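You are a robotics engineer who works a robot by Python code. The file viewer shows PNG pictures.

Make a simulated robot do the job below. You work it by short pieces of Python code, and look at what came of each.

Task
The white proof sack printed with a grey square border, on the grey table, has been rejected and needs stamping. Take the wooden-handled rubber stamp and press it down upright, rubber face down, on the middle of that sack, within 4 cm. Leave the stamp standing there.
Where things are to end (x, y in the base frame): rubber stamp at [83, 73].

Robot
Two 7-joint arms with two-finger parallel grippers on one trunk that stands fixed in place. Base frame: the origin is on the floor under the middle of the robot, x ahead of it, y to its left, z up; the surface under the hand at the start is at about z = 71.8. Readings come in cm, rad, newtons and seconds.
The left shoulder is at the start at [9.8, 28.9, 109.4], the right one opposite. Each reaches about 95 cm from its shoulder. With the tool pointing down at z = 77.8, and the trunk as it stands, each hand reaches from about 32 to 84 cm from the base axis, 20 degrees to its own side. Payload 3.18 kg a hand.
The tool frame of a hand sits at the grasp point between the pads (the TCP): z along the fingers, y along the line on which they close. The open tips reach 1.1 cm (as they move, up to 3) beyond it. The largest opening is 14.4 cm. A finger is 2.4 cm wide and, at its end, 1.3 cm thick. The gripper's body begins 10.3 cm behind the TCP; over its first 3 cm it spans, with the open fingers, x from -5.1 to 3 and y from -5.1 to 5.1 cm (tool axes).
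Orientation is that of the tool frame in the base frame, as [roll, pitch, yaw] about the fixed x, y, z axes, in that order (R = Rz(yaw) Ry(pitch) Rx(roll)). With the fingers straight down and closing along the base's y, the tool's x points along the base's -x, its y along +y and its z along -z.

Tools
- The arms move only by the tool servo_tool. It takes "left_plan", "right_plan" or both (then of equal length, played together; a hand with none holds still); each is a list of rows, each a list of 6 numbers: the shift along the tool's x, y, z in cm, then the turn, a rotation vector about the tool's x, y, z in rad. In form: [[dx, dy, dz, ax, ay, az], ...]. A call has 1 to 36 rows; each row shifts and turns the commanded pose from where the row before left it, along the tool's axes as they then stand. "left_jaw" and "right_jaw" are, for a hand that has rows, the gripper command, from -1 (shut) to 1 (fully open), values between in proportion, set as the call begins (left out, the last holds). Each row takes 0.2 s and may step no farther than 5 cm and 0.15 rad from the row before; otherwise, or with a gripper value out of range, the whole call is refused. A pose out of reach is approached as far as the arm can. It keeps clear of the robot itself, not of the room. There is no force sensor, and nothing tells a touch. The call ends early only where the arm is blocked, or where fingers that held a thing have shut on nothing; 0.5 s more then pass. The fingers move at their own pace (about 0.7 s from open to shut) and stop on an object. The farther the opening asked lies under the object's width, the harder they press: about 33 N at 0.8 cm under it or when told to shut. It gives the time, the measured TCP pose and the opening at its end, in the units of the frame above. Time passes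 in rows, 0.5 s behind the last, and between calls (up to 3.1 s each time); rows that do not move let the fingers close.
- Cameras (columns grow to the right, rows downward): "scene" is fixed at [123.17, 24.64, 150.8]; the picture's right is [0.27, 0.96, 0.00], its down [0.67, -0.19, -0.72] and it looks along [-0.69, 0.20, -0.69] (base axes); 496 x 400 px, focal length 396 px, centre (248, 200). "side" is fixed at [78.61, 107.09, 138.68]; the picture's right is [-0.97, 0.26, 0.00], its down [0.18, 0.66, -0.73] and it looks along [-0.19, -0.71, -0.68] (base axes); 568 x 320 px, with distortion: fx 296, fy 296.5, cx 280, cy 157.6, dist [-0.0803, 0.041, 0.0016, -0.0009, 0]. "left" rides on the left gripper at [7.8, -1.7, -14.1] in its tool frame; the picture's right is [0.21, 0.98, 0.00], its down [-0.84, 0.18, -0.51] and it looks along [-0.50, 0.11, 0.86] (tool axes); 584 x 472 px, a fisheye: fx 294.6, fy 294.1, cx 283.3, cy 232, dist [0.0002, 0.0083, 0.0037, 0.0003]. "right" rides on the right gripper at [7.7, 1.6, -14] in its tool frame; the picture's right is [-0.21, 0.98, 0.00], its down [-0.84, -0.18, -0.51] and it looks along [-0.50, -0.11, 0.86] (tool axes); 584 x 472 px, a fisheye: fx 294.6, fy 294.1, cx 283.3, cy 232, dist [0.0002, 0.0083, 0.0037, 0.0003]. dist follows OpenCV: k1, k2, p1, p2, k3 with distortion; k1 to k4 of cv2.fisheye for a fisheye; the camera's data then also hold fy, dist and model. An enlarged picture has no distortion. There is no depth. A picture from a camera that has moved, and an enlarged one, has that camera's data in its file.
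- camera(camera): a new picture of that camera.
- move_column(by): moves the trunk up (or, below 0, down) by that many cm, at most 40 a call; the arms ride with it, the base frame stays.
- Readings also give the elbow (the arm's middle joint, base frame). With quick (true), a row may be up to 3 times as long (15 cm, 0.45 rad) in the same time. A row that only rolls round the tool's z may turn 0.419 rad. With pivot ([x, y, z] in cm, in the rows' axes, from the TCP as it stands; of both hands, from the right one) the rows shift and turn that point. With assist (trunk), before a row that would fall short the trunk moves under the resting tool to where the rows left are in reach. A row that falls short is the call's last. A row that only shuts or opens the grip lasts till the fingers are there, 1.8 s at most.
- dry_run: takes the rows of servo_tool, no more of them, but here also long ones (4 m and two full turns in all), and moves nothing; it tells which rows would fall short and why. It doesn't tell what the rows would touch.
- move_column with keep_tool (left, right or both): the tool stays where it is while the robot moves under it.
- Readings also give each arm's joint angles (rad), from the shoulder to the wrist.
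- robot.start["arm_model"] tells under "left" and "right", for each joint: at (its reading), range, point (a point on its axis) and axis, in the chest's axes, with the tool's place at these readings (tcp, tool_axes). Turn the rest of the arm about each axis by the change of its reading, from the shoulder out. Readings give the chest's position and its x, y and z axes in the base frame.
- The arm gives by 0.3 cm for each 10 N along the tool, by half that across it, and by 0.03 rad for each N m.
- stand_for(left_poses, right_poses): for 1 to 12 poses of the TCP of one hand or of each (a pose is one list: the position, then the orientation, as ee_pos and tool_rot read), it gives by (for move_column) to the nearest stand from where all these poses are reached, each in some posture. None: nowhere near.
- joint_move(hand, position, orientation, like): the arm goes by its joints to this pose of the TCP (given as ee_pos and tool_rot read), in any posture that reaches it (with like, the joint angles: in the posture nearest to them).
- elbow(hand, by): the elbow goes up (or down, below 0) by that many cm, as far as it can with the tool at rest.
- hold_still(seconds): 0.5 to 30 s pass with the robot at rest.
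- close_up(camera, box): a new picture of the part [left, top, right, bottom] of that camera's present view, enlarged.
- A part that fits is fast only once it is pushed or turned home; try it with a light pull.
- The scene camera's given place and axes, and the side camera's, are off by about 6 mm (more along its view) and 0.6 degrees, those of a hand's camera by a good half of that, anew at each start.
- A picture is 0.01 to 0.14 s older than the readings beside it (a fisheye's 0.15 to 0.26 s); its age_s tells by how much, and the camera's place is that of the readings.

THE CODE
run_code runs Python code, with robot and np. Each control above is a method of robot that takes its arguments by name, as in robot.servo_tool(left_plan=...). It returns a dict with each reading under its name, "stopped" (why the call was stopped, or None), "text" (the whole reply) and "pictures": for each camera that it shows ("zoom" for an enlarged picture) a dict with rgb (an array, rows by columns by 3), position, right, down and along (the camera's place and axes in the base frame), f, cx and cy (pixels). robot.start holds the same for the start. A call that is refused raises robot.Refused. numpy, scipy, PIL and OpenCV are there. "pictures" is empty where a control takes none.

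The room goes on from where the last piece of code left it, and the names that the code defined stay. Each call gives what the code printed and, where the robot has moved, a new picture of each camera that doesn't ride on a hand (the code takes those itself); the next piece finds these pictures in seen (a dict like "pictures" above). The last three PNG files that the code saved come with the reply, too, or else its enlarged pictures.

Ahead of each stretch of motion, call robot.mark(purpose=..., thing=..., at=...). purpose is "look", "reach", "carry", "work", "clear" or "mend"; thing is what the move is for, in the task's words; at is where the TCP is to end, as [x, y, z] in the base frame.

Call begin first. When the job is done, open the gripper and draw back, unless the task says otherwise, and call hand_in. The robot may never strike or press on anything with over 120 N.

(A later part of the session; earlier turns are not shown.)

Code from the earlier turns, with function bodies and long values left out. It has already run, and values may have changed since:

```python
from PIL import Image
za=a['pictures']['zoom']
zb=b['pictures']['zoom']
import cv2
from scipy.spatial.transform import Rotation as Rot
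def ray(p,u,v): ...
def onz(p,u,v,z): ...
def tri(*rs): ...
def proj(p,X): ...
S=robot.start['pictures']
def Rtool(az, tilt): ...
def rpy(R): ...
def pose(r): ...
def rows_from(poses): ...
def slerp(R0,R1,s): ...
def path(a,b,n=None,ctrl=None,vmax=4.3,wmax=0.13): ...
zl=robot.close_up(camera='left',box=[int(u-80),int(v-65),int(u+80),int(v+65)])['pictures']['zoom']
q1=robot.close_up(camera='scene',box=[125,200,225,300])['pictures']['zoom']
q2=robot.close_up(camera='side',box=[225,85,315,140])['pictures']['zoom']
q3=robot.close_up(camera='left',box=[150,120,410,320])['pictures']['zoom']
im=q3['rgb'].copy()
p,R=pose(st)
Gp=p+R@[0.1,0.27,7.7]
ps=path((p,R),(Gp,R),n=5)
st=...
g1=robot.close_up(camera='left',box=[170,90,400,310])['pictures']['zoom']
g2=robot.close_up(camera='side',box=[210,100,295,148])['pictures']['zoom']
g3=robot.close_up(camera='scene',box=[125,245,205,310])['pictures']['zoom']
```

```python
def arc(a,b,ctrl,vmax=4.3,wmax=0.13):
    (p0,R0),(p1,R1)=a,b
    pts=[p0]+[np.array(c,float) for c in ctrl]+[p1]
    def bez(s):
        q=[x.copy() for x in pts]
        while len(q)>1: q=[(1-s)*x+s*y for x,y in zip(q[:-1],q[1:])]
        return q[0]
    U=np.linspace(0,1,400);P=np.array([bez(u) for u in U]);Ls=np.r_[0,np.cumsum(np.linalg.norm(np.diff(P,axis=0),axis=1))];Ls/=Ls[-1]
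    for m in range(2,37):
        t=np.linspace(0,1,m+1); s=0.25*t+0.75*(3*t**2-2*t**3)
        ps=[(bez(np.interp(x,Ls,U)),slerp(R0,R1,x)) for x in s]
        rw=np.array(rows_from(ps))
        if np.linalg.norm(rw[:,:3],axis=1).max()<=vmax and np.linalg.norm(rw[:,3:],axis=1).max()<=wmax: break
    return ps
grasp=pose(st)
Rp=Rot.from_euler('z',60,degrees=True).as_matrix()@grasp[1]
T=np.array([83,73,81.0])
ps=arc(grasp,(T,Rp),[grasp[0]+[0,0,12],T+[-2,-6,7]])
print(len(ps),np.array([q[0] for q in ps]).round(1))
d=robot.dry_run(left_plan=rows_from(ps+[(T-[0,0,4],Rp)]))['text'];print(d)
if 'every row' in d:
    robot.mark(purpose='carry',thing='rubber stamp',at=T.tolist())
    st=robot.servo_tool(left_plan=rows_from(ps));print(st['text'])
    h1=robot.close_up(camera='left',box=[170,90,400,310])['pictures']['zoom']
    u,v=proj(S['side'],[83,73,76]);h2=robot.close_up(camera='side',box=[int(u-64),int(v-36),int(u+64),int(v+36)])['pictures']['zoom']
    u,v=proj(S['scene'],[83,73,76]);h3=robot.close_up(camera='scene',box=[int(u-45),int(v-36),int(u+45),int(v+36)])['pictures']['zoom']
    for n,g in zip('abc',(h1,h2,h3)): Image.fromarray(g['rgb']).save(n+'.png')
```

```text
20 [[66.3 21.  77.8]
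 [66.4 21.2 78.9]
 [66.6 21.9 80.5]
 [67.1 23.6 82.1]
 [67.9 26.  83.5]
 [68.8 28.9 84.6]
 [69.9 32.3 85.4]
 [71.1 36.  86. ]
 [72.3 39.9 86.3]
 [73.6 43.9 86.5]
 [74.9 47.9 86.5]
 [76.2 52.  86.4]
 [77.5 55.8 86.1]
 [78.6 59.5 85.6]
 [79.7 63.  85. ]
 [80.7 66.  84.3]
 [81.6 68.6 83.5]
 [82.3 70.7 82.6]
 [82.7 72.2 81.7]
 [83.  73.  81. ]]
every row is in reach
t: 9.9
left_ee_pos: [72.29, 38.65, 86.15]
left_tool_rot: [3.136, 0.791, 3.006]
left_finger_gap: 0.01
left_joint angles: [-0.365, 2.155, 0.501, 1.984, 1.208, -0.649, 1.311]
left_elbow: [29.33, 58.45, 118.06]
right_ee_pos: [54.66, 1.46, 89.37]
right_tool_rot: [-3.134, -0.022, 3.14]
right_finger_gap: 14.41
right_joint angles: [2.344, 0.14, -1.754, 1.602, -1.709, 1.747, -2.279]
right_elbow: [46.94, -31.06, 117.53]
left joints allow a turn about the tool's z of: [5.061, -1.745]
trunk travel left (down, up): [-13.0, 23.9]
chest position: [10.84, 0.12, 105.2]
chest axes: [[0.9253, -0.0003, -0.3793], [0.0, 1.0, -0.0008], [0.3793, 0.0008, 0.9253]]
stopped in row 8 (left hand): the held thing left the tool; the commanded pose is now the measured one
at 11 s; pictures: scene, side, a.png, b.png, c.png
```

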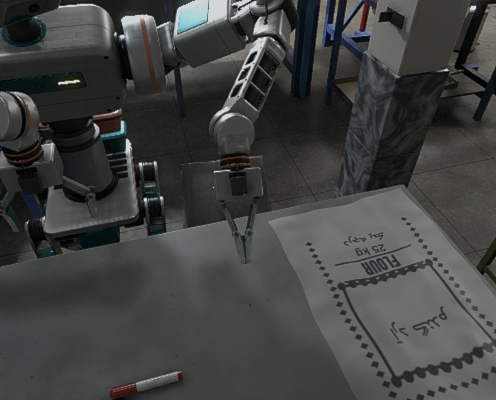

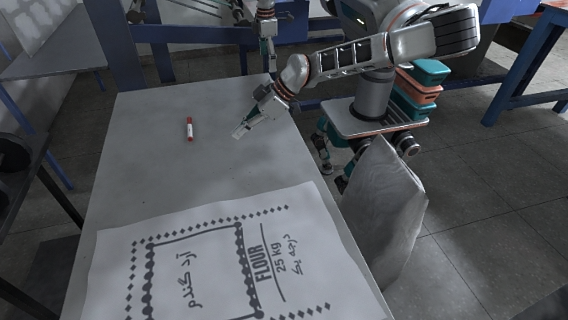

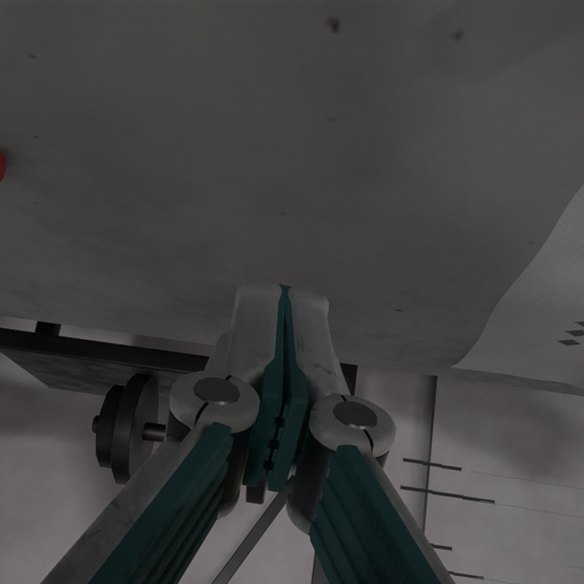

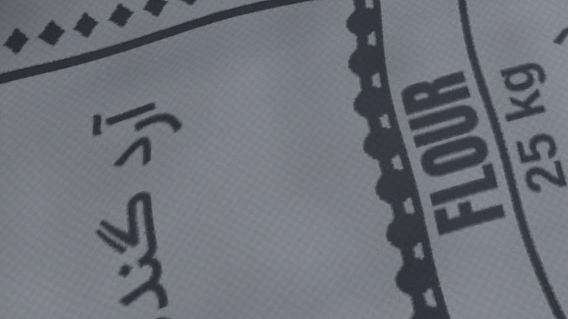

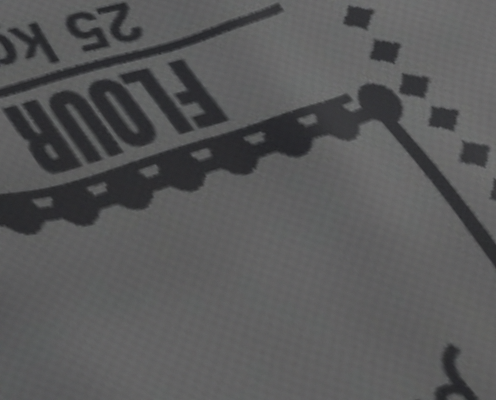

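```python
def gam(a,g=0.7): return (255*(a/255.)**g).astype(np.uint8)
N={c:robot.camera(camera=c)['pictures'][c] for c in ('scene','side','left','right')}
Image.fromarray(gam(np.hstack([N['left']['rgb'],N['right']['rgb']]))).save('a.png')
Image.fromarray(gam(N['scene']['rgb'])).resize((1240,1000),Image.LANCZOS).save('b.png')
Image.fromarray(gam(N['side']['rgb'])).resize((1420,800),Image.LANCZOS).save('c.png')
```

```text
at 12 s; pictures: a.png, b.png, c.png
```

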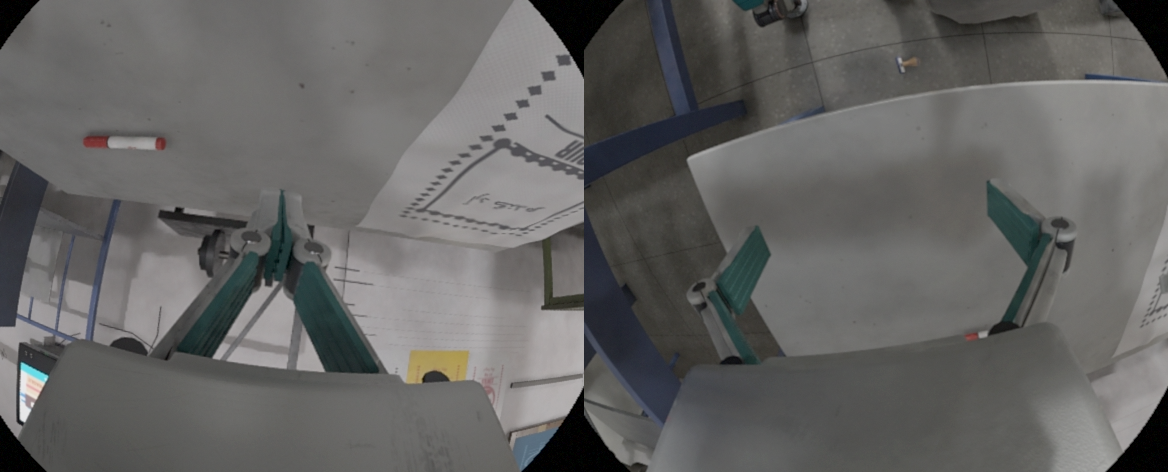

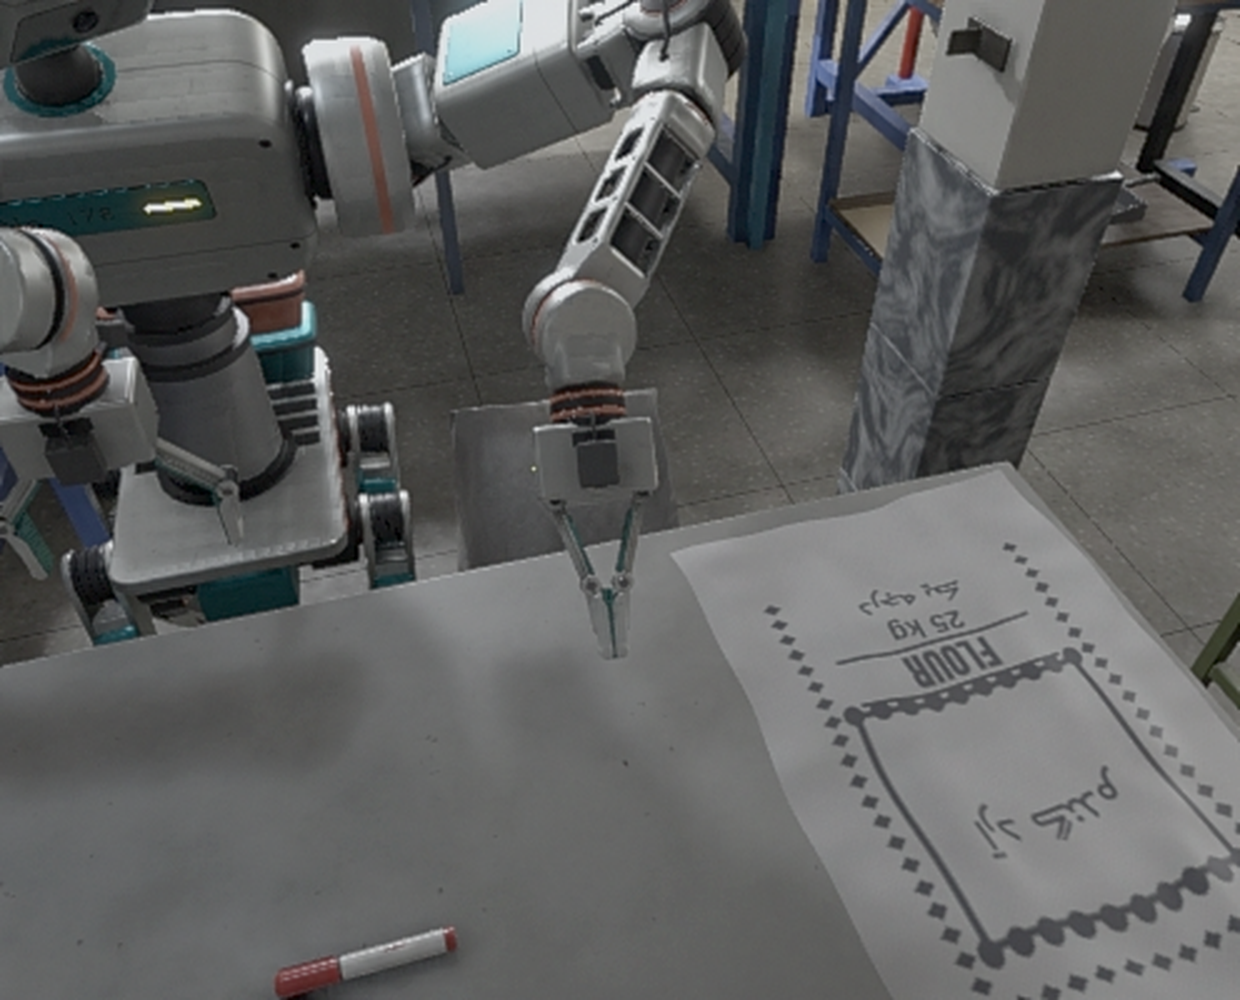

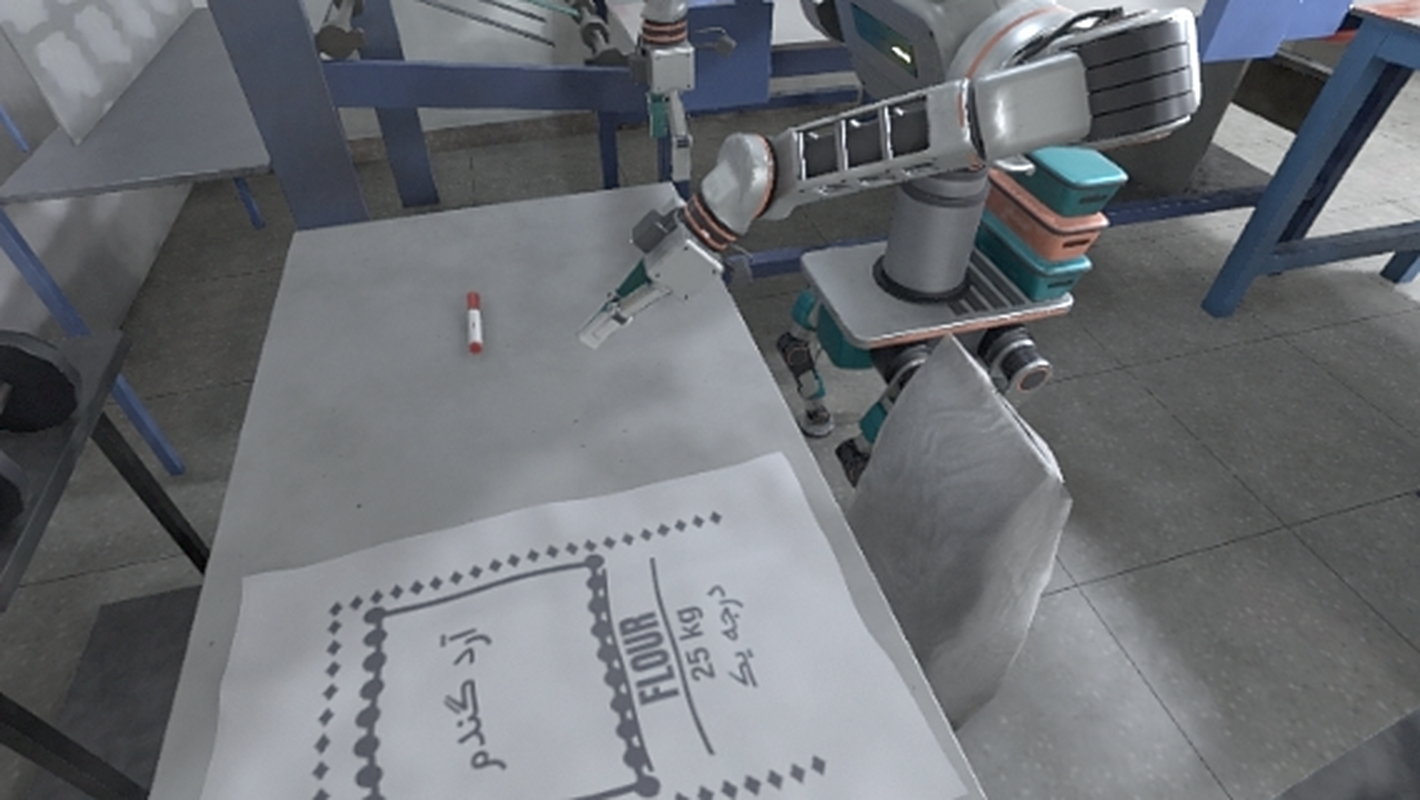

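```python
f1=robot.close_up(camera='right',box=[298,42,348,88])['pictures']['zoom']
Image.fromarray(gam(f1['rgb'])).save('a.png');print(f1['rgb'].shape,{a:b for a,b in f1.items() if a!='rgb'})
f2=robot.close_up(camera='right',box=[130,0,480,140])['pictures']['zoom']
Image.fromarray(gam(f2['rgb'])).resize((f2['rgb'].shape[1]*2,f2['rgb'].shape[0]*2),Image.LANCZOS).save('b.png')
F=onz(N['right'],323,64,1.5);print(F)
for u,v in ((104,159),(240,109),(330,91),(420,82),(570,82)): print('edge',onz(N['right'],u,v,71.8))
for tilt in (0,10,20,30):
    for z in (2,4,6):
        print(tilt,z,robot.stand_for(left_poses=[[F[0],F[1],z]+rpy(Rtool(0,tilt))]).get('by'))
```

```text
(584, 584, 3) {'position': array([ 47.3 ,   3.3 , 103.44]), 'right': array([ 0.2109,  0.9775, -0.0136]), 'down': array([ 0.8527, -0.1771,  0.4915]), 'along': array([ 0.4779, -0.1153, -0.8707]), 'f': 2178.6, 'cx': -51.3, 'cy': 1707.5, 'age_s': 0.231}
[43.78271212 15.99163853  1.5       ]
edge [ 49.81232563 -20.67058727  71.8       ]
edge [49.12830631 -2.21691396 71.8       ]
edge [49.18330898  7.41479804 71.8       ]
edge [49.34828314 17.62692453 71.8       ]
edge [49.39409989 43.01077163 71.8       ]
0 2 None
0 4 None
0 6 None
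10 2 None
10 4 None
10 6 None
20 2 None
20 4 None
20 6 None
30 2 None
30 4 None
30 6 None
at 12 s; pictures: scene, side, a.png, b.png
```

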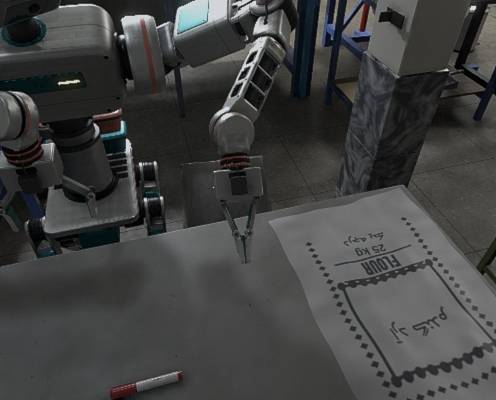

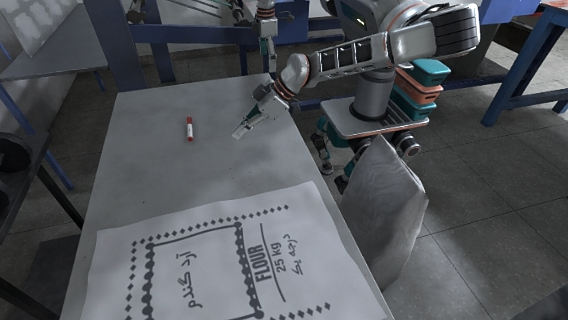

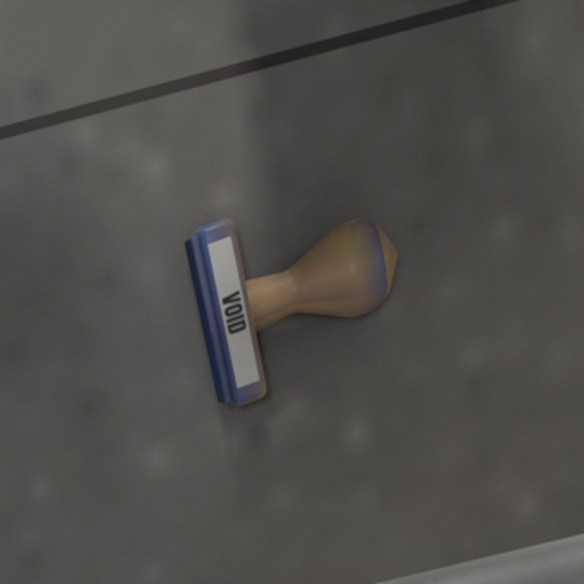

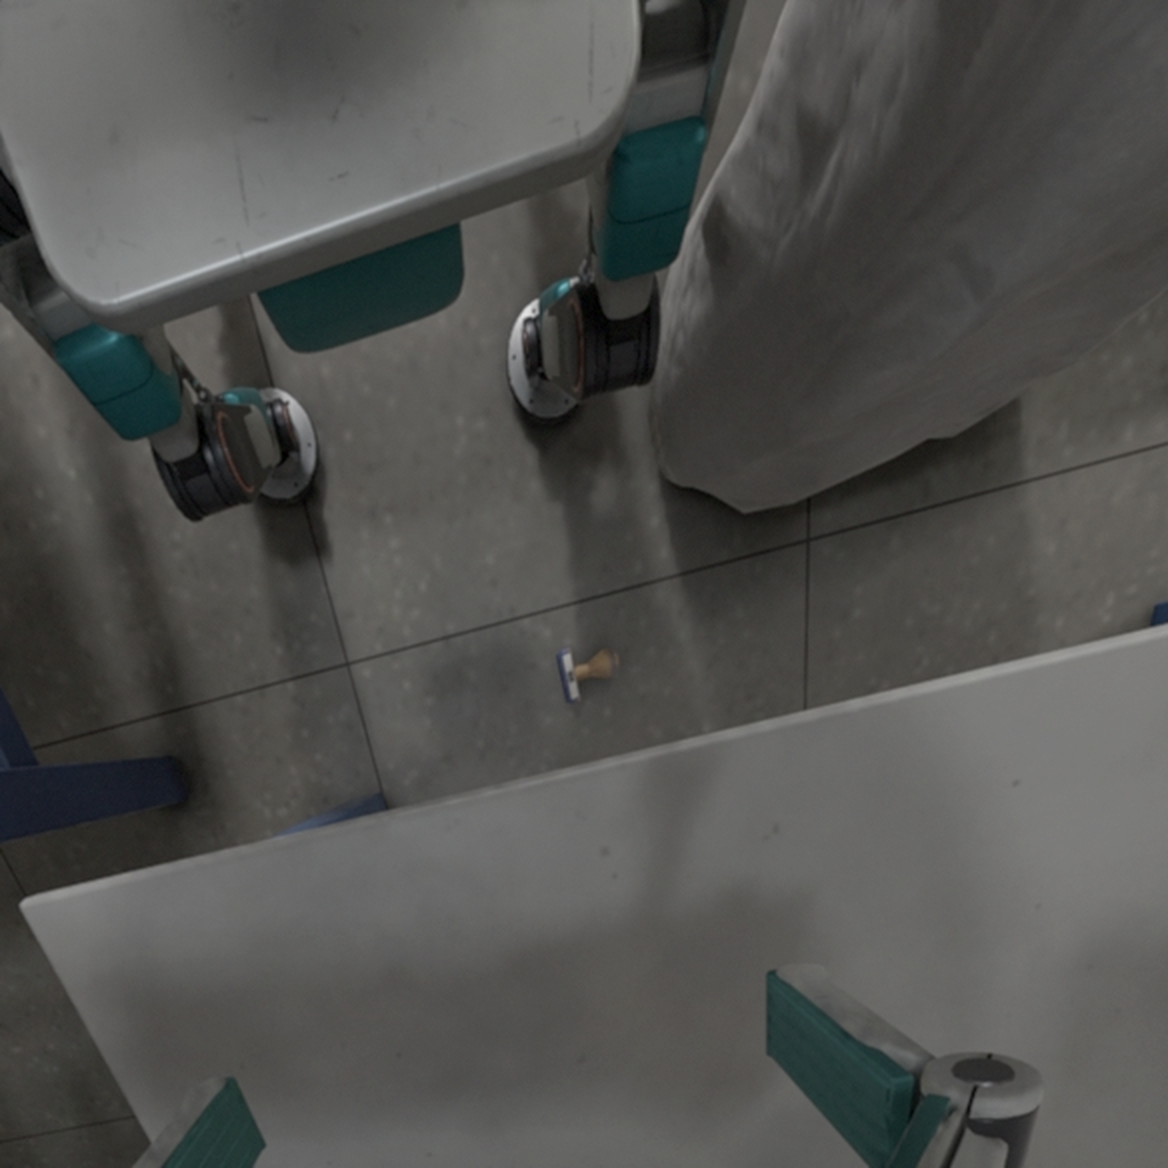

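```python
import time
for n,(u,v,z) in dict(knob=(355,268,1.65),tip=(398,256,1.7),neck=(285,296,1.5),c1=(188,238,2.8),c2=(232,218,2.9),c3=(266,394,2.9),c4=(219,402,2.8)).items(): print(n,onz(f1,u,v,z).round(2))
t0=time.time()
def Rdir(az,tilt,roll): return Rtool(az,tilt)@Rot.from_euler('z',roll,degrees=True).as_matrix()
for az,tilt in ((0,0),(-25,15),(-25,30)):
  for roll in (0,90,180,-90):
    print(az,tilt,roll,[(z,robot.stand_for(left_poses=[[43.5,18,z]+rpy(Rdir(az,tilt,roll))]).get('by')) for z in (4,8,12,16,22,30)])
print(time.time()-t0)
```

```text
knob [43.38 18.94  1.65]
tip [43.34 20.61  1.7 ]
neck [43.71 16.16  1.5 ]
c1 [41.11 12.62  2.8 ]
c2 [40.84 14.36  2.9 ]
c3 [46.83 14.81  2.9 ]
c4 [46.7  12.97  2.8 ]
0 0 0 [(4, None), (8, -10.0), (12, None), (16, None), (22, 0.0), (30, -10.0)]
0 0 90 [(4, None), (8, -10.0), (12, -10.0), (16, -10.0), (22, -10.0), (30, -10.0)]
0 0 180 [(4, None), (8, -10.0), (12, -10.0), (16, -10.0), (22, -10.0), (30, -10.0)]
0 0 -90 [(4, None), (8, -10.0), (12, -10.0), (16, -10.0), (22, -10.0), (30, -10.0)]
-25 15 0 [(4, None), (8, -10.0), (12, -10.0), (16, -10.0), (22, -10.0), (30, 0.0)]
-25 15 90 [(4, None), (8, -10.0), (12, -10.0), (16, -10.0), (22, -10.0), (30, 0.0)]
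-25 15 180 [(4, None), (8, -10.0), (12, -10.0), (16, -10.0), (22, -10.0), (30, 0.0)]
-25 15 -90 [(4, None), (8, -10.0), (12, None), (16, None), (22, None), (30, None)]
-25 30 0 [(4, None), (8, None), (12, None), (16, None), (22, None), (30, None)]
-25 30 90 [(4, None), (8, None), (12, None), (16, None), (22, None), (30, None)]
-25 30 180 [(4, None), (8, None), (12, None), (16, None), (22, None), (30, None)]
-25 30 -90 [(4, None), (8, None), (12, None), (16, None), (22, None), (30, None)]
11.091090679168701
at 12 s; pictures: scene, side
```

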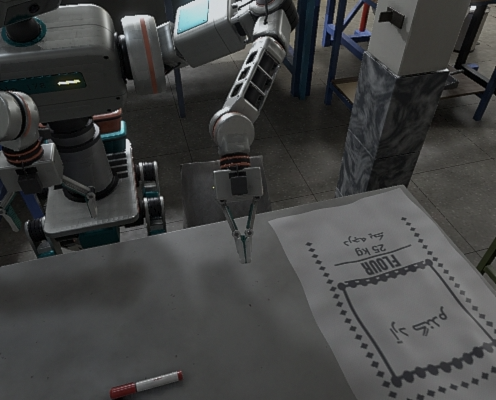

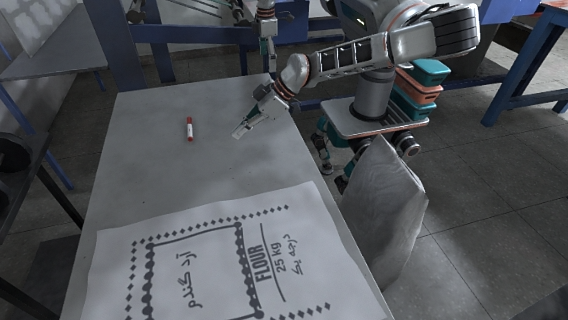

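```python
from scipy.optimize import least_squares
AM=robot.start['arm_model']
def chest_of(r): return np.array(r['chest position'],float),np.array(r['chest axes'],float).T
def fk(q,ch,side='left'):
    m=AM[side];R=np.eye(3);t=np.zeros(3);pts=[];ax=[]
    for i in range(7):
        a=np.array(m['axis'][i]);a=a/np.linalg.norm(a);c=np.array(m['point'][i])
        pts.append(R@c+t);ax.append(R@a)
        Ri=Rot.from_rotvec(a*(q[i]-m['at'][i])).as_matrix()
        t=R@(c-Ri@c)+t;R=R@Ri
    cp,cR=ch
    return cp+cR@(R@np.array(m['tcp'])+t),cR@R@np.array(m['tool_axes']).T,np.array([cp+cR@x for x in pts]),np.array([cR@x for x in ax])
p_,R_,pts,ax=fk(st['left_joint angles'],chest_of(st))
print(p_,rpy(R_),st['left_ee_pos'],st['left_tool_rot'],pts.round(1),st['left_elbow'])
print(robot.dry_run(left_plan=[[0,0,1,0,0,0]]).keys())
def thr(f,lo,hi,n=6):
    for _ in range(n):
        m=(lo+hi)/2
        if f(m): hi=m
        else: lo=m
    return hi
def Rfloor(phi,lean,cam):
    # fingers lean toward -y by phi, toward +x by lean; cam=+1: tool x toward the knob (+y)
    R0=np.array([[0,cam,0],[cam,0,0],[0,0,-1.]])
    return Rot.from_euler('y',-lean,degrees=True).as_matrix()@Rot.from_euler('x',-phi,degrees=True).as_matrix()@R0
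print(Rfloor(20,10,1).round(2))
for cam in (1,-1):
  for phi in (5,20,30):
    print(cam,phi,[(lean,round(thr(lambda z:robot.stand_for(left_poses=[[43.4,17,z]+rpy(Rfloor(phi,lean,cam))]).get('by') is not None,3,11,5),2)) for lean in (0,8,16)])
```

```text
[72.18650088 38.8484376  86.2273353 ] [3.1384468154066356, 0.7877221183834813, 3.006719427940731] [72.29, 38.65, 86.15] [3.136, 0.791, 3.006] [[ 12.7  21.7 104.4]
 [ 12.7  29.  104.4]
 [ 16.8  38.1 108.8]
 [ 29.3  58.5 118.1]
 [ 38.9  54.4 114.1]
 [ 54.5  41.2 103.9]
 [ 58.4  40.7 100.1]] [29.33, 58.45, 118.06]
dict_keys(['stopped', 'text', 'every row is in reach', 'pictures'])
[[ 0.06  0.98  0.16]
 [ 0.94  0.   -0.34]
 [-0.34  0.17 -0.93]]
1 5 [(0, 7.5), (8, 6.25), (16, 6.0)]
1 20 [(0, 8.25), (8, 7.25), (16, 7.0)]
1 30 [(0, 10.0), (8, 9.0), (16, 8.75)]
-1 5 [(0, 7.5), (8, 6.25), (16, 6.0)]
-1 20 [(0, 8.25), (8, 7.25), (16, 7.0)]
-1 30 [(0, 10.0), (8, 9.0), (16, 8.75)]
at 12 s; pictures: scene, side
```

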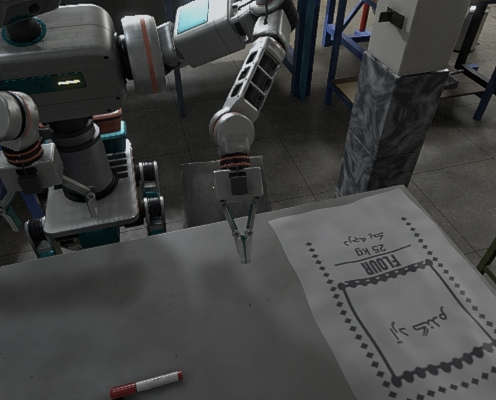

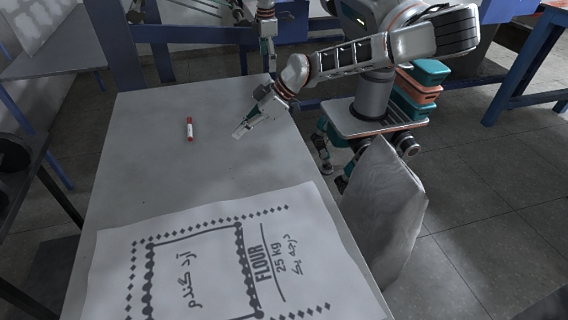

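```python
def Rz_to(d):
    d=d/np.linalg.norm(d);x=np.cross([0.3,1,0.1],d);x/=np.linalg.norm(x);return np.c_[x,np.cross(d,x),d]
def probe(c,d,want):
    d=np.array(d,float);d/=np.linalg.norm(d)
    R=Rz_to(d)@Rot.from_euler('y',25,degrees=True).as_matrix()
    def bad(r):
        b=robot.stand_for(left_poses=[(c+r*d+25.1*R[:,2]).tolist()+rpy(R)]).get('by')
        return not (b is not None and (b==0 if want==0 else True))
    r=thr(bad,64,76,7)-0.05;return c+r*d,r
sh0=np.array([12.7,29,104.4])
P0=[probe(sh0,d,0) for d in ([1,0,0],[1,0,-1],[1,0,1],[1,1,0],[.4,.2,-1])];print([round(r,2) for _,r in P0])
P1=[probe(np.array([17.4,29,93.8]),d,-10) for d in ([1,0,-.4],[1,0,-1],[.4,-.1,-1],[0,.3,-1],[-.4,.4,-1],[.3,1,-.7])];print([round(r,2) for _,r in P1])
for P in (P0,P1):
    X=np.array([x for x,_ in P])
    s=least_squares(lambda a:np.linalg.norm(X-[a[0],28.95,a[1]],axis=1)-a[2],[15,100,70]);print(s.x,s.fun.round(2))
```

```text
[64.04, 64.04, 64.04, 64.04, 64.04]
[68.36, 67.98, 67.51, 66.76, 66.2, 67.04]
[ 12.68194137 104.40315684  64.06583229] [-0.   -0.01 -0.01  0.03 -0.  ]
[19.17216595 93.52001715 66.57183097] [ 0.04 -0.03  0.04 -0.04  0.04 -0.05]
at 12 s; pictures: scene, side
```

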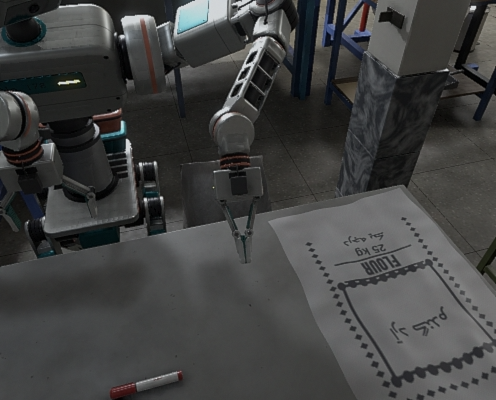

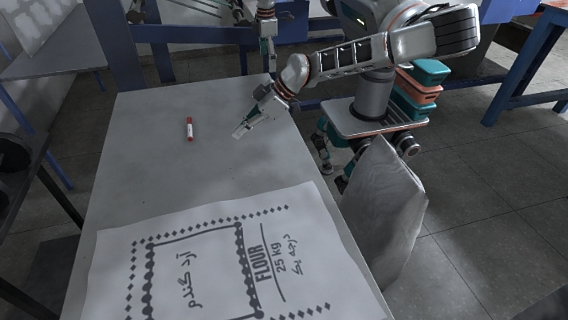

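```python
for u,v in ((192,5),(210,32),(243,56),(290,58),(322,57),(335,25),(345,3)):
    print((u,v),[onz(S['left'],u,v,z).round(1).tolist() for z in (0,20,40)])
k1=robot.close_up(camera='side',box=[290,110,450,300])['pictures']['zoom']
k2=robot.close_up(camera='scene',box=[130,120,290,240])['pictures']['zoom']
k3=robot.close_up(camera='right',box=[250,0,520,60])['pictures']['zoom']
for n,g in zip('abc',(k1,k2,k3)):
    print(g['rgb'].shape);Image.fromarray(gam(g['rgb'])).resize((g['rgb'].shape[1]*2,g['rgb'].shape[0]*2),Image.LANCZOS).save(n+'.png')
```

```text
(192, 5) [[14.3, 12.5, 0.0], [18.2, 19.3, 20.0], [22.1, 26.2, 40.0]]
(210, 32) [[24.5, 21.6, 0.0], [26.6, 26.9, 20.0], [28.8, 32.2, 40.0]]
(243, 56) [[32.2, 35.8, 0.0], [33.0, 38.6, 20.0], [33.8, 41.4, 40.0]]
(290, 58) [[29.8, 53.0, 0.0], [31.0, 52.9, 20.0], [32.2, 52.7, 40.0]]
(322, 57) [[26.6, 64.5, 0.0], [28.3, 62.3, 20.0], [30.1, 60.2, 40.0]]
(335, 25) [[12.9, 66.3, 0.0], [17.1, 63.8, 20.0], [21.2, 61.4, 40.0]]
(345, 3) [[3.1, 67.9, 0.0], [8.9, 65.2, 20.0], [14.8, 62.4, 40.0]]
(319, 568, 3)
(400, 496, 3)
(584, 584, 3)
at 12 s; pictures: a.png, b.png, c.png
```

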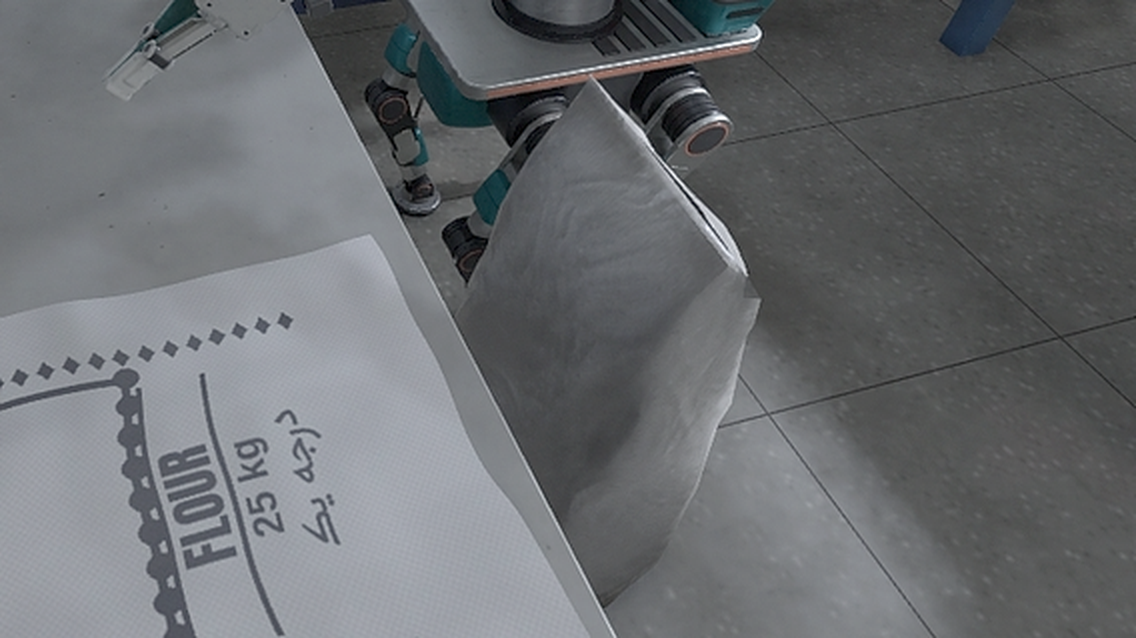

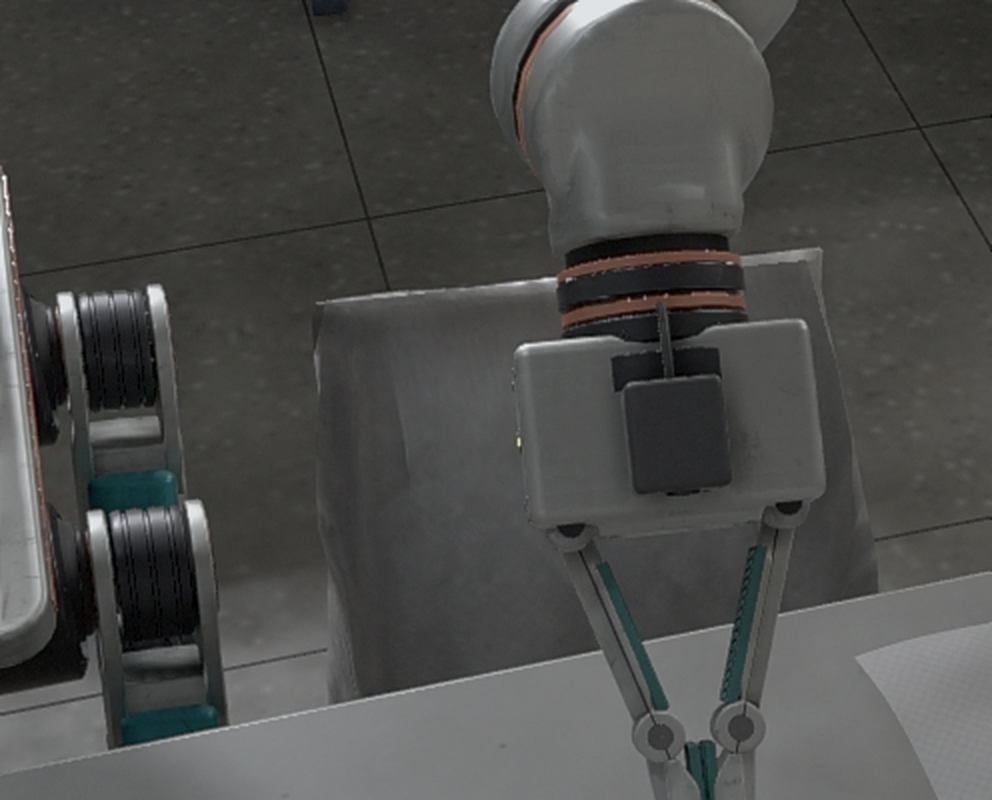

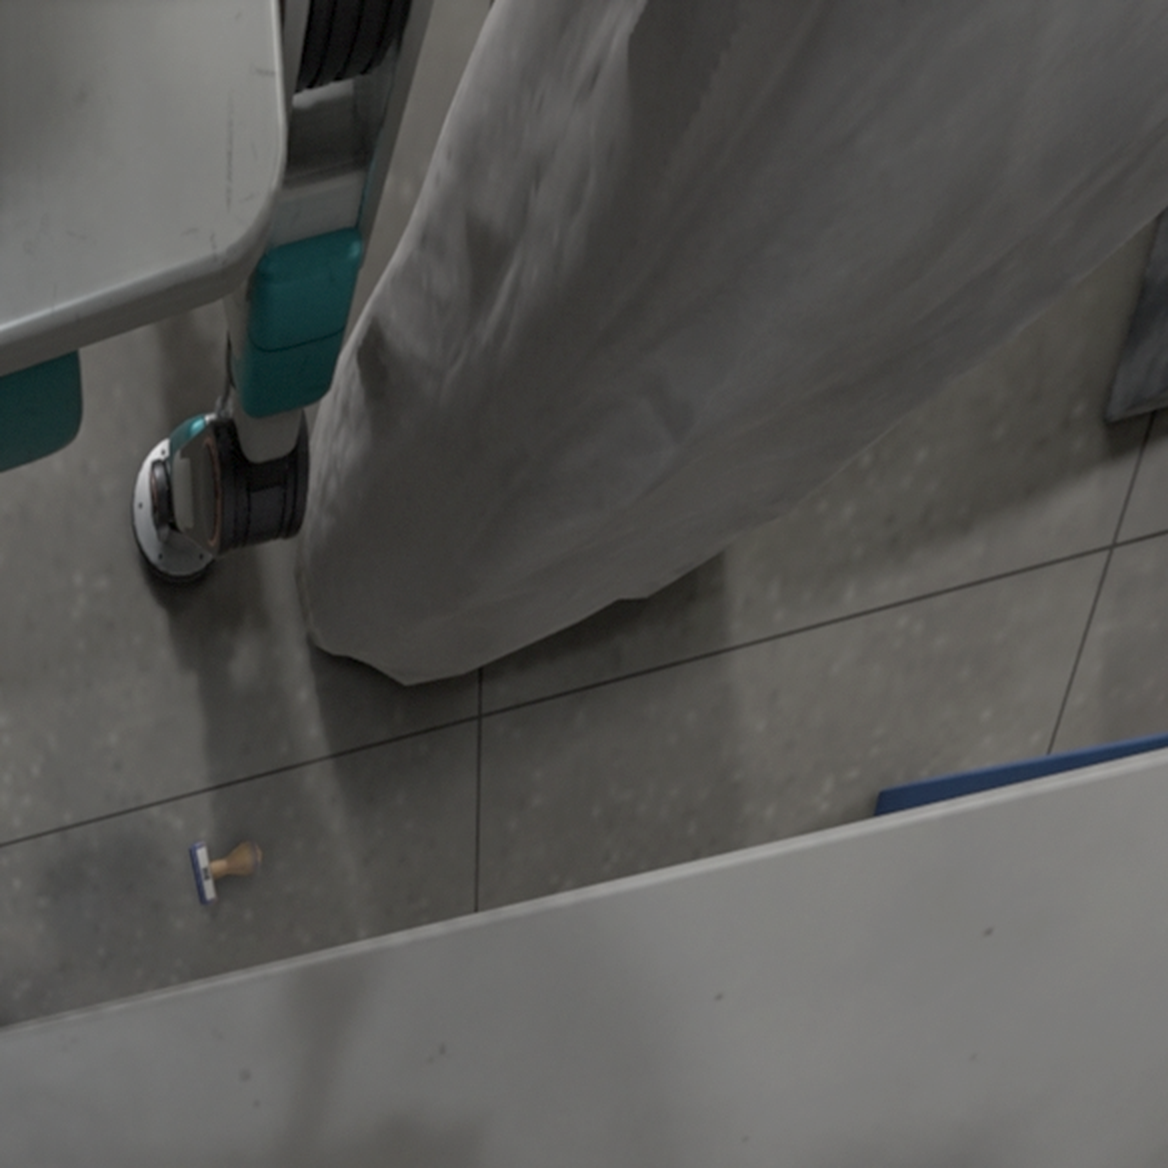

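```python
def projN(p,X):
    X=np.asarray(X,float)-p['position']
    c=np.c_[X@p['right'],X@p['down'],X@p['along']]
    fy=p.get('fy',p['f']);K=np.array([[p['f'],0,p['cx']],[0,fy,p['cy']],[0,0,1.]])
    m=p.get('model')
    if m=='fisheye': return cv2.fisheye.projectPoints(c.reshape(-1,1,3),np.zeros(3),np.zeros(3),K,np.array(p['dist']))[0][:,0]
    if m=='radial': return cv2.projectPoints(c.reshape(-1,1,3),np.zeros(3),np.zeros(3),K,np.array(p['dist']))[0][:,0]
    return np.c_[c[:,0]/c[:,2]*p['f']+p['cx'],c[:,1]/c[:,2]*fy+p['cy']]
def inpoly(uv,poly):
    poly=np.array(poly,float);ins=np.zeros(len(uv),bool)
    for (x0,y0),(x1,y1) in zip(poly,np.roll(poly,-1,0)):
        if y0==y1: continue
        ins^=((y0>uv[:,1])!=(y1>uv[:,1]))&(uv[:,0]<(x1-x0)*(uv[:,1]-y0)/(y1-y0)+x0)
    return ins
V=np.mgrid[0:45:1.,15:70:1.,0:75:1.].reshape(3,-1).T
sil=[(k1,2,[(593,77),(560,120),(523,165),(500,215),(480,265),(456,322),(380,300),(380,700),(605,700),(605,607),(660,560),(700,480),(720,425),(740,385),(745,340),(760,300),(748,275),(730,235),(690,185),(645,135)]),
(k2,2,[(316,301),(314,350),(318,500),(328,620),(331,700),(300,1400),(1100,1400),(880,592),(870,520),(848,420),(821,300),(822,249),(560,280)]),
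(k3,2,[(495,0),(465,75),(435,150),(405,240),(350,340),(315,420),(305,500),(295,580),(312,645),(360,662),(410,686),(480,668),(620,603),(645,598),(722,553),(800,503),(900,430),(1168,205),(9000,-3000),(9000,-30000),(495,-30000)]),
(S['left'],1,[(188,0),(198,20),(210,32),(222,44),(243,56),(290,58),(322,57),(330,35),(345,3),(600,-400),(-100,-400)])]
for g,s,poly in sil: V=V[inpoly(projN(g,V)*s,poly)]
SACK=V
for z in range(2,70,6):
    W=V[V[:,2]==z]
    if len(W): print(z,'ymin',W[:,1].min(),'xmax by y:',[(y,W[W[:,1]==y][:,0].max()) for y in (26,28,30,32,35,40,50,58) if (W[:,1]==y).any()])
print('platform corner',tri(ray(k1,470/2,88/2),ray(k3,265/2,230/2)))
print('knee',tri(ray(k1,463/2,248/2),ray(k3,258/2,500/2)))
```

```text
2 ymin 27.0 xmax by y: [(28, np.float64(27.0)), (30, np.float64(28.0)), (32, np.float64(29.0)), (35, np.float64(30.0)), (40, np.float64(31.0)), (50, np.float64(30.0)), (58, np.float64(28.0))]
8 ymin 25.0 xmax by y: [(26, np.float64(27.0)), (28, np.float64(28.0)), (30, np.float64(29.0)), (32, np.float64(30.0)), (35, np.float64(31.0)), (40, np.float64(32.0)), (50, np.float64(30.0)), (58, np.float64(28.0))]
14 ymin 24.0 xmax by y: [(26, np.float64(26.0)), (28, np.float64(28.0)), (30, np.float64(29.0)), (32, np.float64(30.0)), (35, np.float64(31.0)), (40, np.float64(32.0)), (50, np.float64(31.0)), (58, np.float64(29.0))]
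20 ymin 26.0 xmax by y: [(26, np.float64(25.0)), (28, np.float64(27.0)), (30, np.float64(29.0)), (32, np.float64(30.0)), (35, np.float64(31.0)), (40, np.float64(32.0)), (50, np.float64(31.0)), (58, np.float64(29.0))]
26 ymin 26.0 xmax by y: [(26, np.float64(24.0)), (28, np.float64(26.0)), (30, np.float64(28.0)), (32, np.float64(30.0)), (35, np.float64(31.0)), (40, np.float64(33.0)), (50, np.float64(31.0)), (58, np.float64(29.0))]
32 ymin 27.0 xmax by y: [(28, np.float64(25.0)), (30, np.float64(27.0)), (32, np.float64(29.0)), (35, np.float64(31.0)), (40, np.float64(33.0)), (50, np.float64(32.0)), (58, np.float64(30.0))]
38 ymin 28.0 xmax by y: [(28, np.float64(24.0)), (30, np.float64(26.0)), (32, np.float64(28.0)), (35, np.float64(30.0)), (40, np.float64(33.0)), (50, np.float64(32.0)), (58, np.float64(29.0))]
44 ymin 29.0 xmax by y: [(30, np.float64(25.0)), (32, np.float64(27.0)), (35, np.float64(30.0)), (40, np.float64(33.0)), (50, np.float64(32.0)), (58, np.float64(28.0))]
50 ymin 30.0 xmax by y: [(30, np.float64(24.0)), (32, np.float64(26.0)), (35, np.float64(29.0)), (40, np.float64(33.0)), (50, np.float64(31.0)), (58, np.float64(29.0))]
56 ymin 30.0 xmax by y: [(30, np.float64(23.0)), (32, np.float64(25.0)), (35, np.float64(28.0)), (40, np.float64(32.0)), (50, np.float64(31.0)), (58, np.float64(31.0))]
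62 ymin 31.0 xmax by y: [(32, np.float64(22.0)), (35, np.float64(26.0)), (40, np.float64(31.0)), (50, np.float64(33.0)), (58, np.float64(30.0))]
68 ymin 32.0 xmax by y: [(32, np.float64(19.0)), (35, np.float64(23.0)), (40, np.float64(29.0)), (50, np.float64(34.0)), (58, np.float64(23.0))]
platform corner (array([24.34, 14.05, 54.95]), [0.17, 0.17])
knee (array([22.96, 18.52, 26.43]), [0.11, 0.11])
at 12 s; pictures: none, as the robot has not moved
```

```python
m1=robot.close_up(camera='scene',box=[0,0,170,137])['pictures']['zoom']
m2=robot.close_up(camera='side',box=[80,0,400,110])['pictures']['zoom']
m3=robot.close_up(camera='right',box=[0,0,230,472])['pictures']['zoom']
for n,g in zip('abc',(m1,m2,m3)):
    print(g['rgb'].shape,g['f'],g['cx'],g['cy']);Image.fromarray(gam(g['rgb'],.6)).resize((g['rgb'].shape[1]*2,g['rgb'].shape[0]*2),Image.LANCZOS).save(n+'.png')
```

```text
(400, 496, 3) 1154.5 723.6 583.5
(319, 568, 3) 506.7 355.6 290.3
(584, 584, 3) 136.1 291.8 291.8
at 12 s; pictures: a.png, b.png, c.png
```

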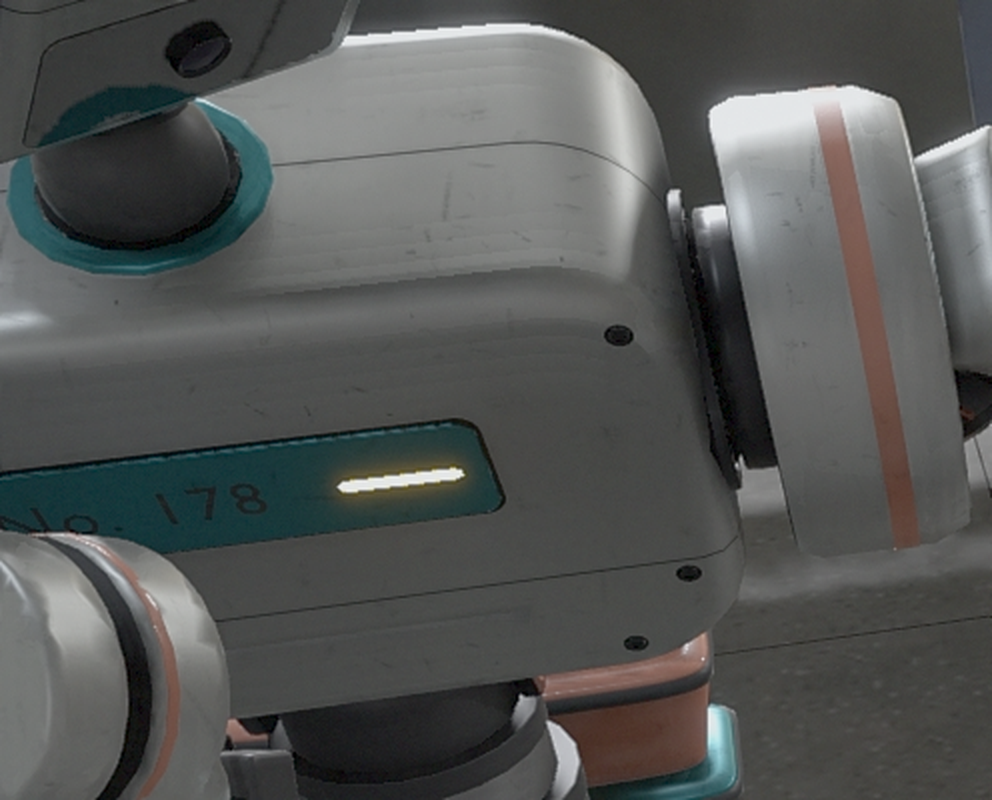

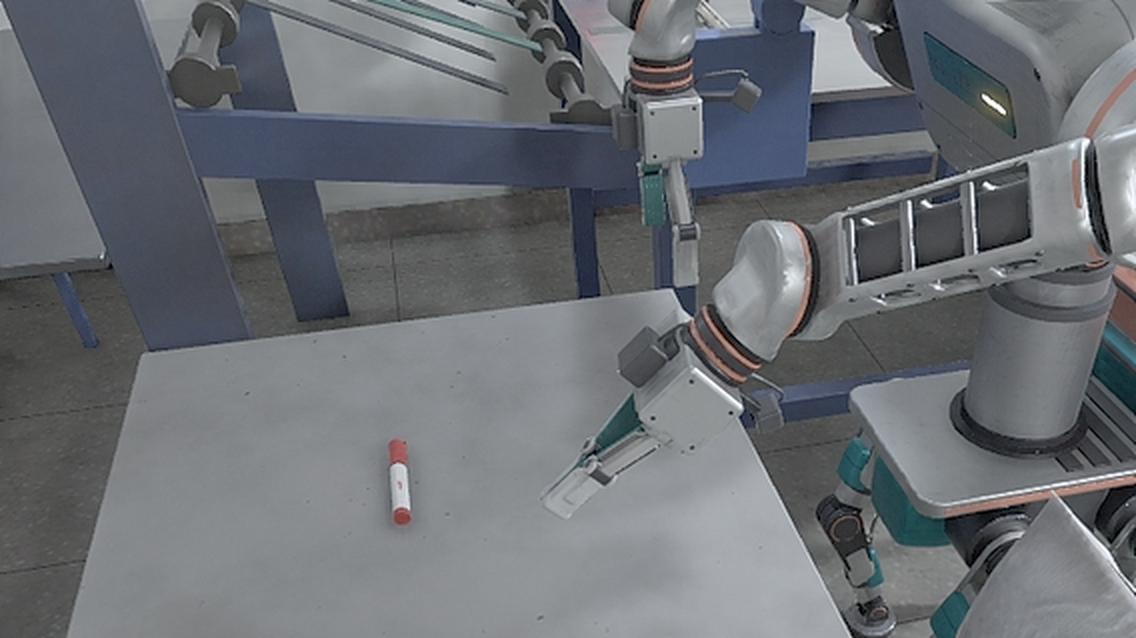

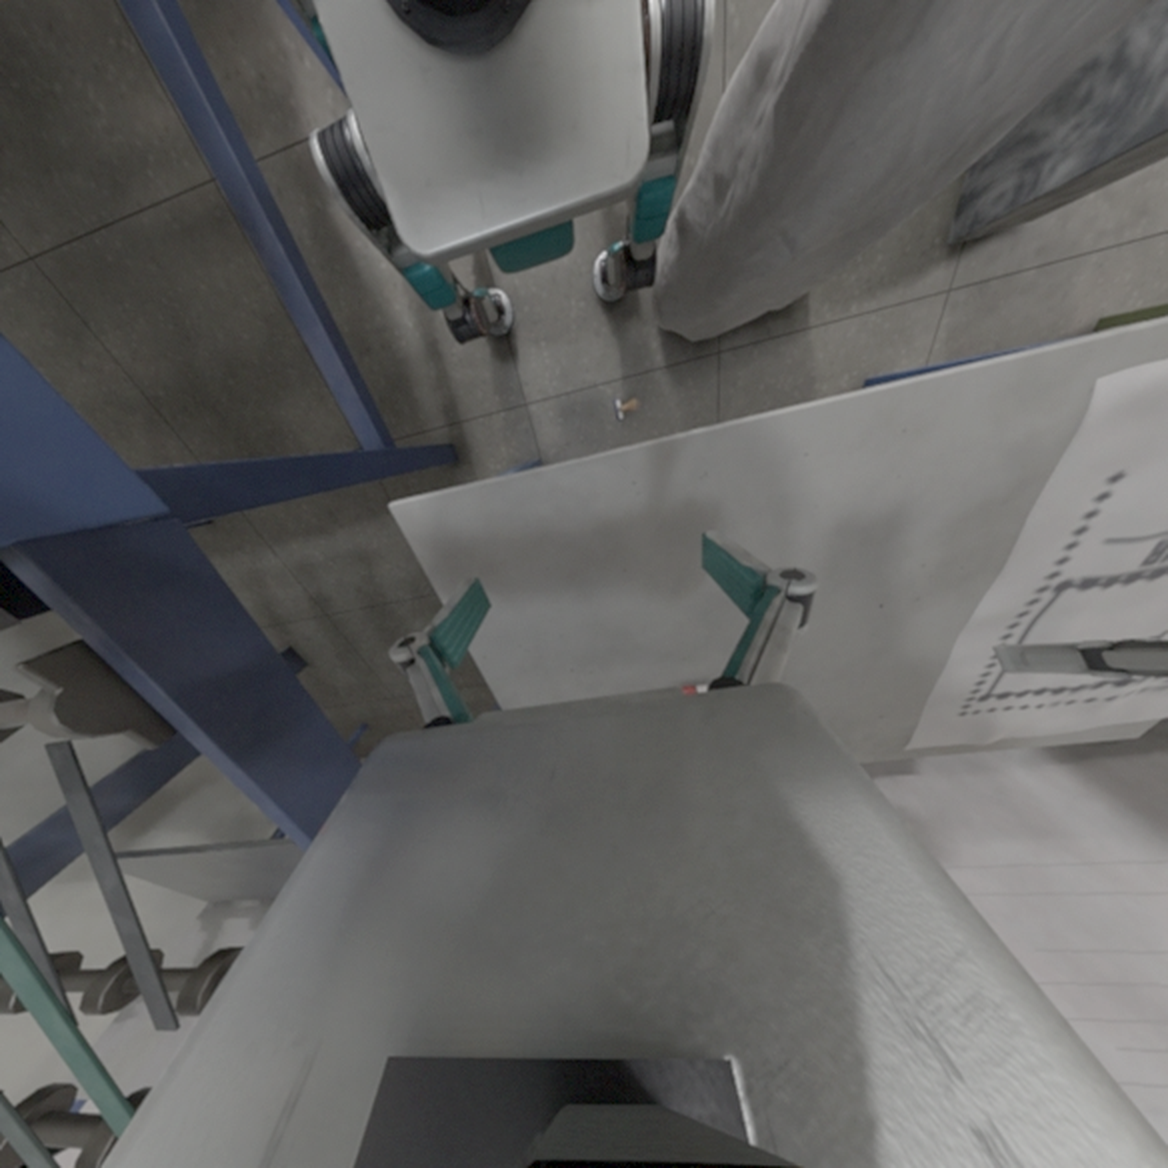

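```python
def ony(p,u,v,y):
    o,d=ray(p,u,v); return (o+d*(y-o[1])/d[1]).round(1)
print('leg foot',onz(m3,452/2,445/2,0),onz(m3,457/2,461/2,0))
n1=robot.close_up(camera='side',box=[250,0,360,62])['pictures']['zoom']
n2=robot.close_up(camera='right',box=[0,90,110,260])['pictures']['zoom']
for n,g in zip('ab',(n1,n2)):
    print(g['rgb'].shape,g['f'],g['cx'],g['cy']);Image.fromarray(gam(g['rgb'],.6)).resize((g['rgb'].shape[1]*2,g['rgb'].shape[0]*2),Image.LANCZOS).save(n+'.png')
Image.fromarray(gam(np.hstack([S['right']['rgb'][:,:260],N['right']['rgb'][:,:260]]),.5)).resize((1040,944),Image.LANCZOS).save('c.png')
for y in (-35,-40,-45):
    print(y,'panel br',ony(m2,403,88.5,y),'tr',ony(m2,406,15,y),'cyl',ony(m2,390,0,y),'corner from right cam',ony(m3,85,256,y))
print('neck',ony(m1,70,90,0),'head corner',[ony(m1,170,20,y) for y in (8,10,12)])
```

```text
leg foot [ 41.89357595 -42.89884065   0.        ] [ 46.89519402 -43.39863901   0.        ]
(319, 568, 3) 1444.4 157.9 789.6
(584, 584, 3) 622.4 994.7 496.8
-35 panel br [ 25.7 -35.   79.7] tr [ 26.2 -35.   99.6] cyl [ 30.9 -35.  103.5] corner from right cam [ 45.7 -35.   79.3]
-40 panel br [ 23.8 -40.   77.7] tr [ 24.3 -40.   98.2] cyl [ 29.2 -40.  102.2] corner from right cam [ 45.4 -40.   76.2]
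-45 panel br [ 22.  -45.   75.6] tr [ 22.5 -45.   96.8] cyl [ 27.5 -45.  101. ] corner from right cam [ 45.2 -45.   73. ]
neck [ 18.1   0.  115.3] head corner [array([ 11.3,   8. , 117.8]), array([ 24.7,  10. , 121.8]), array([ 38.2,  12. , 125.7])]
at 12 s; pictures: a.png, b.png, c.png
```

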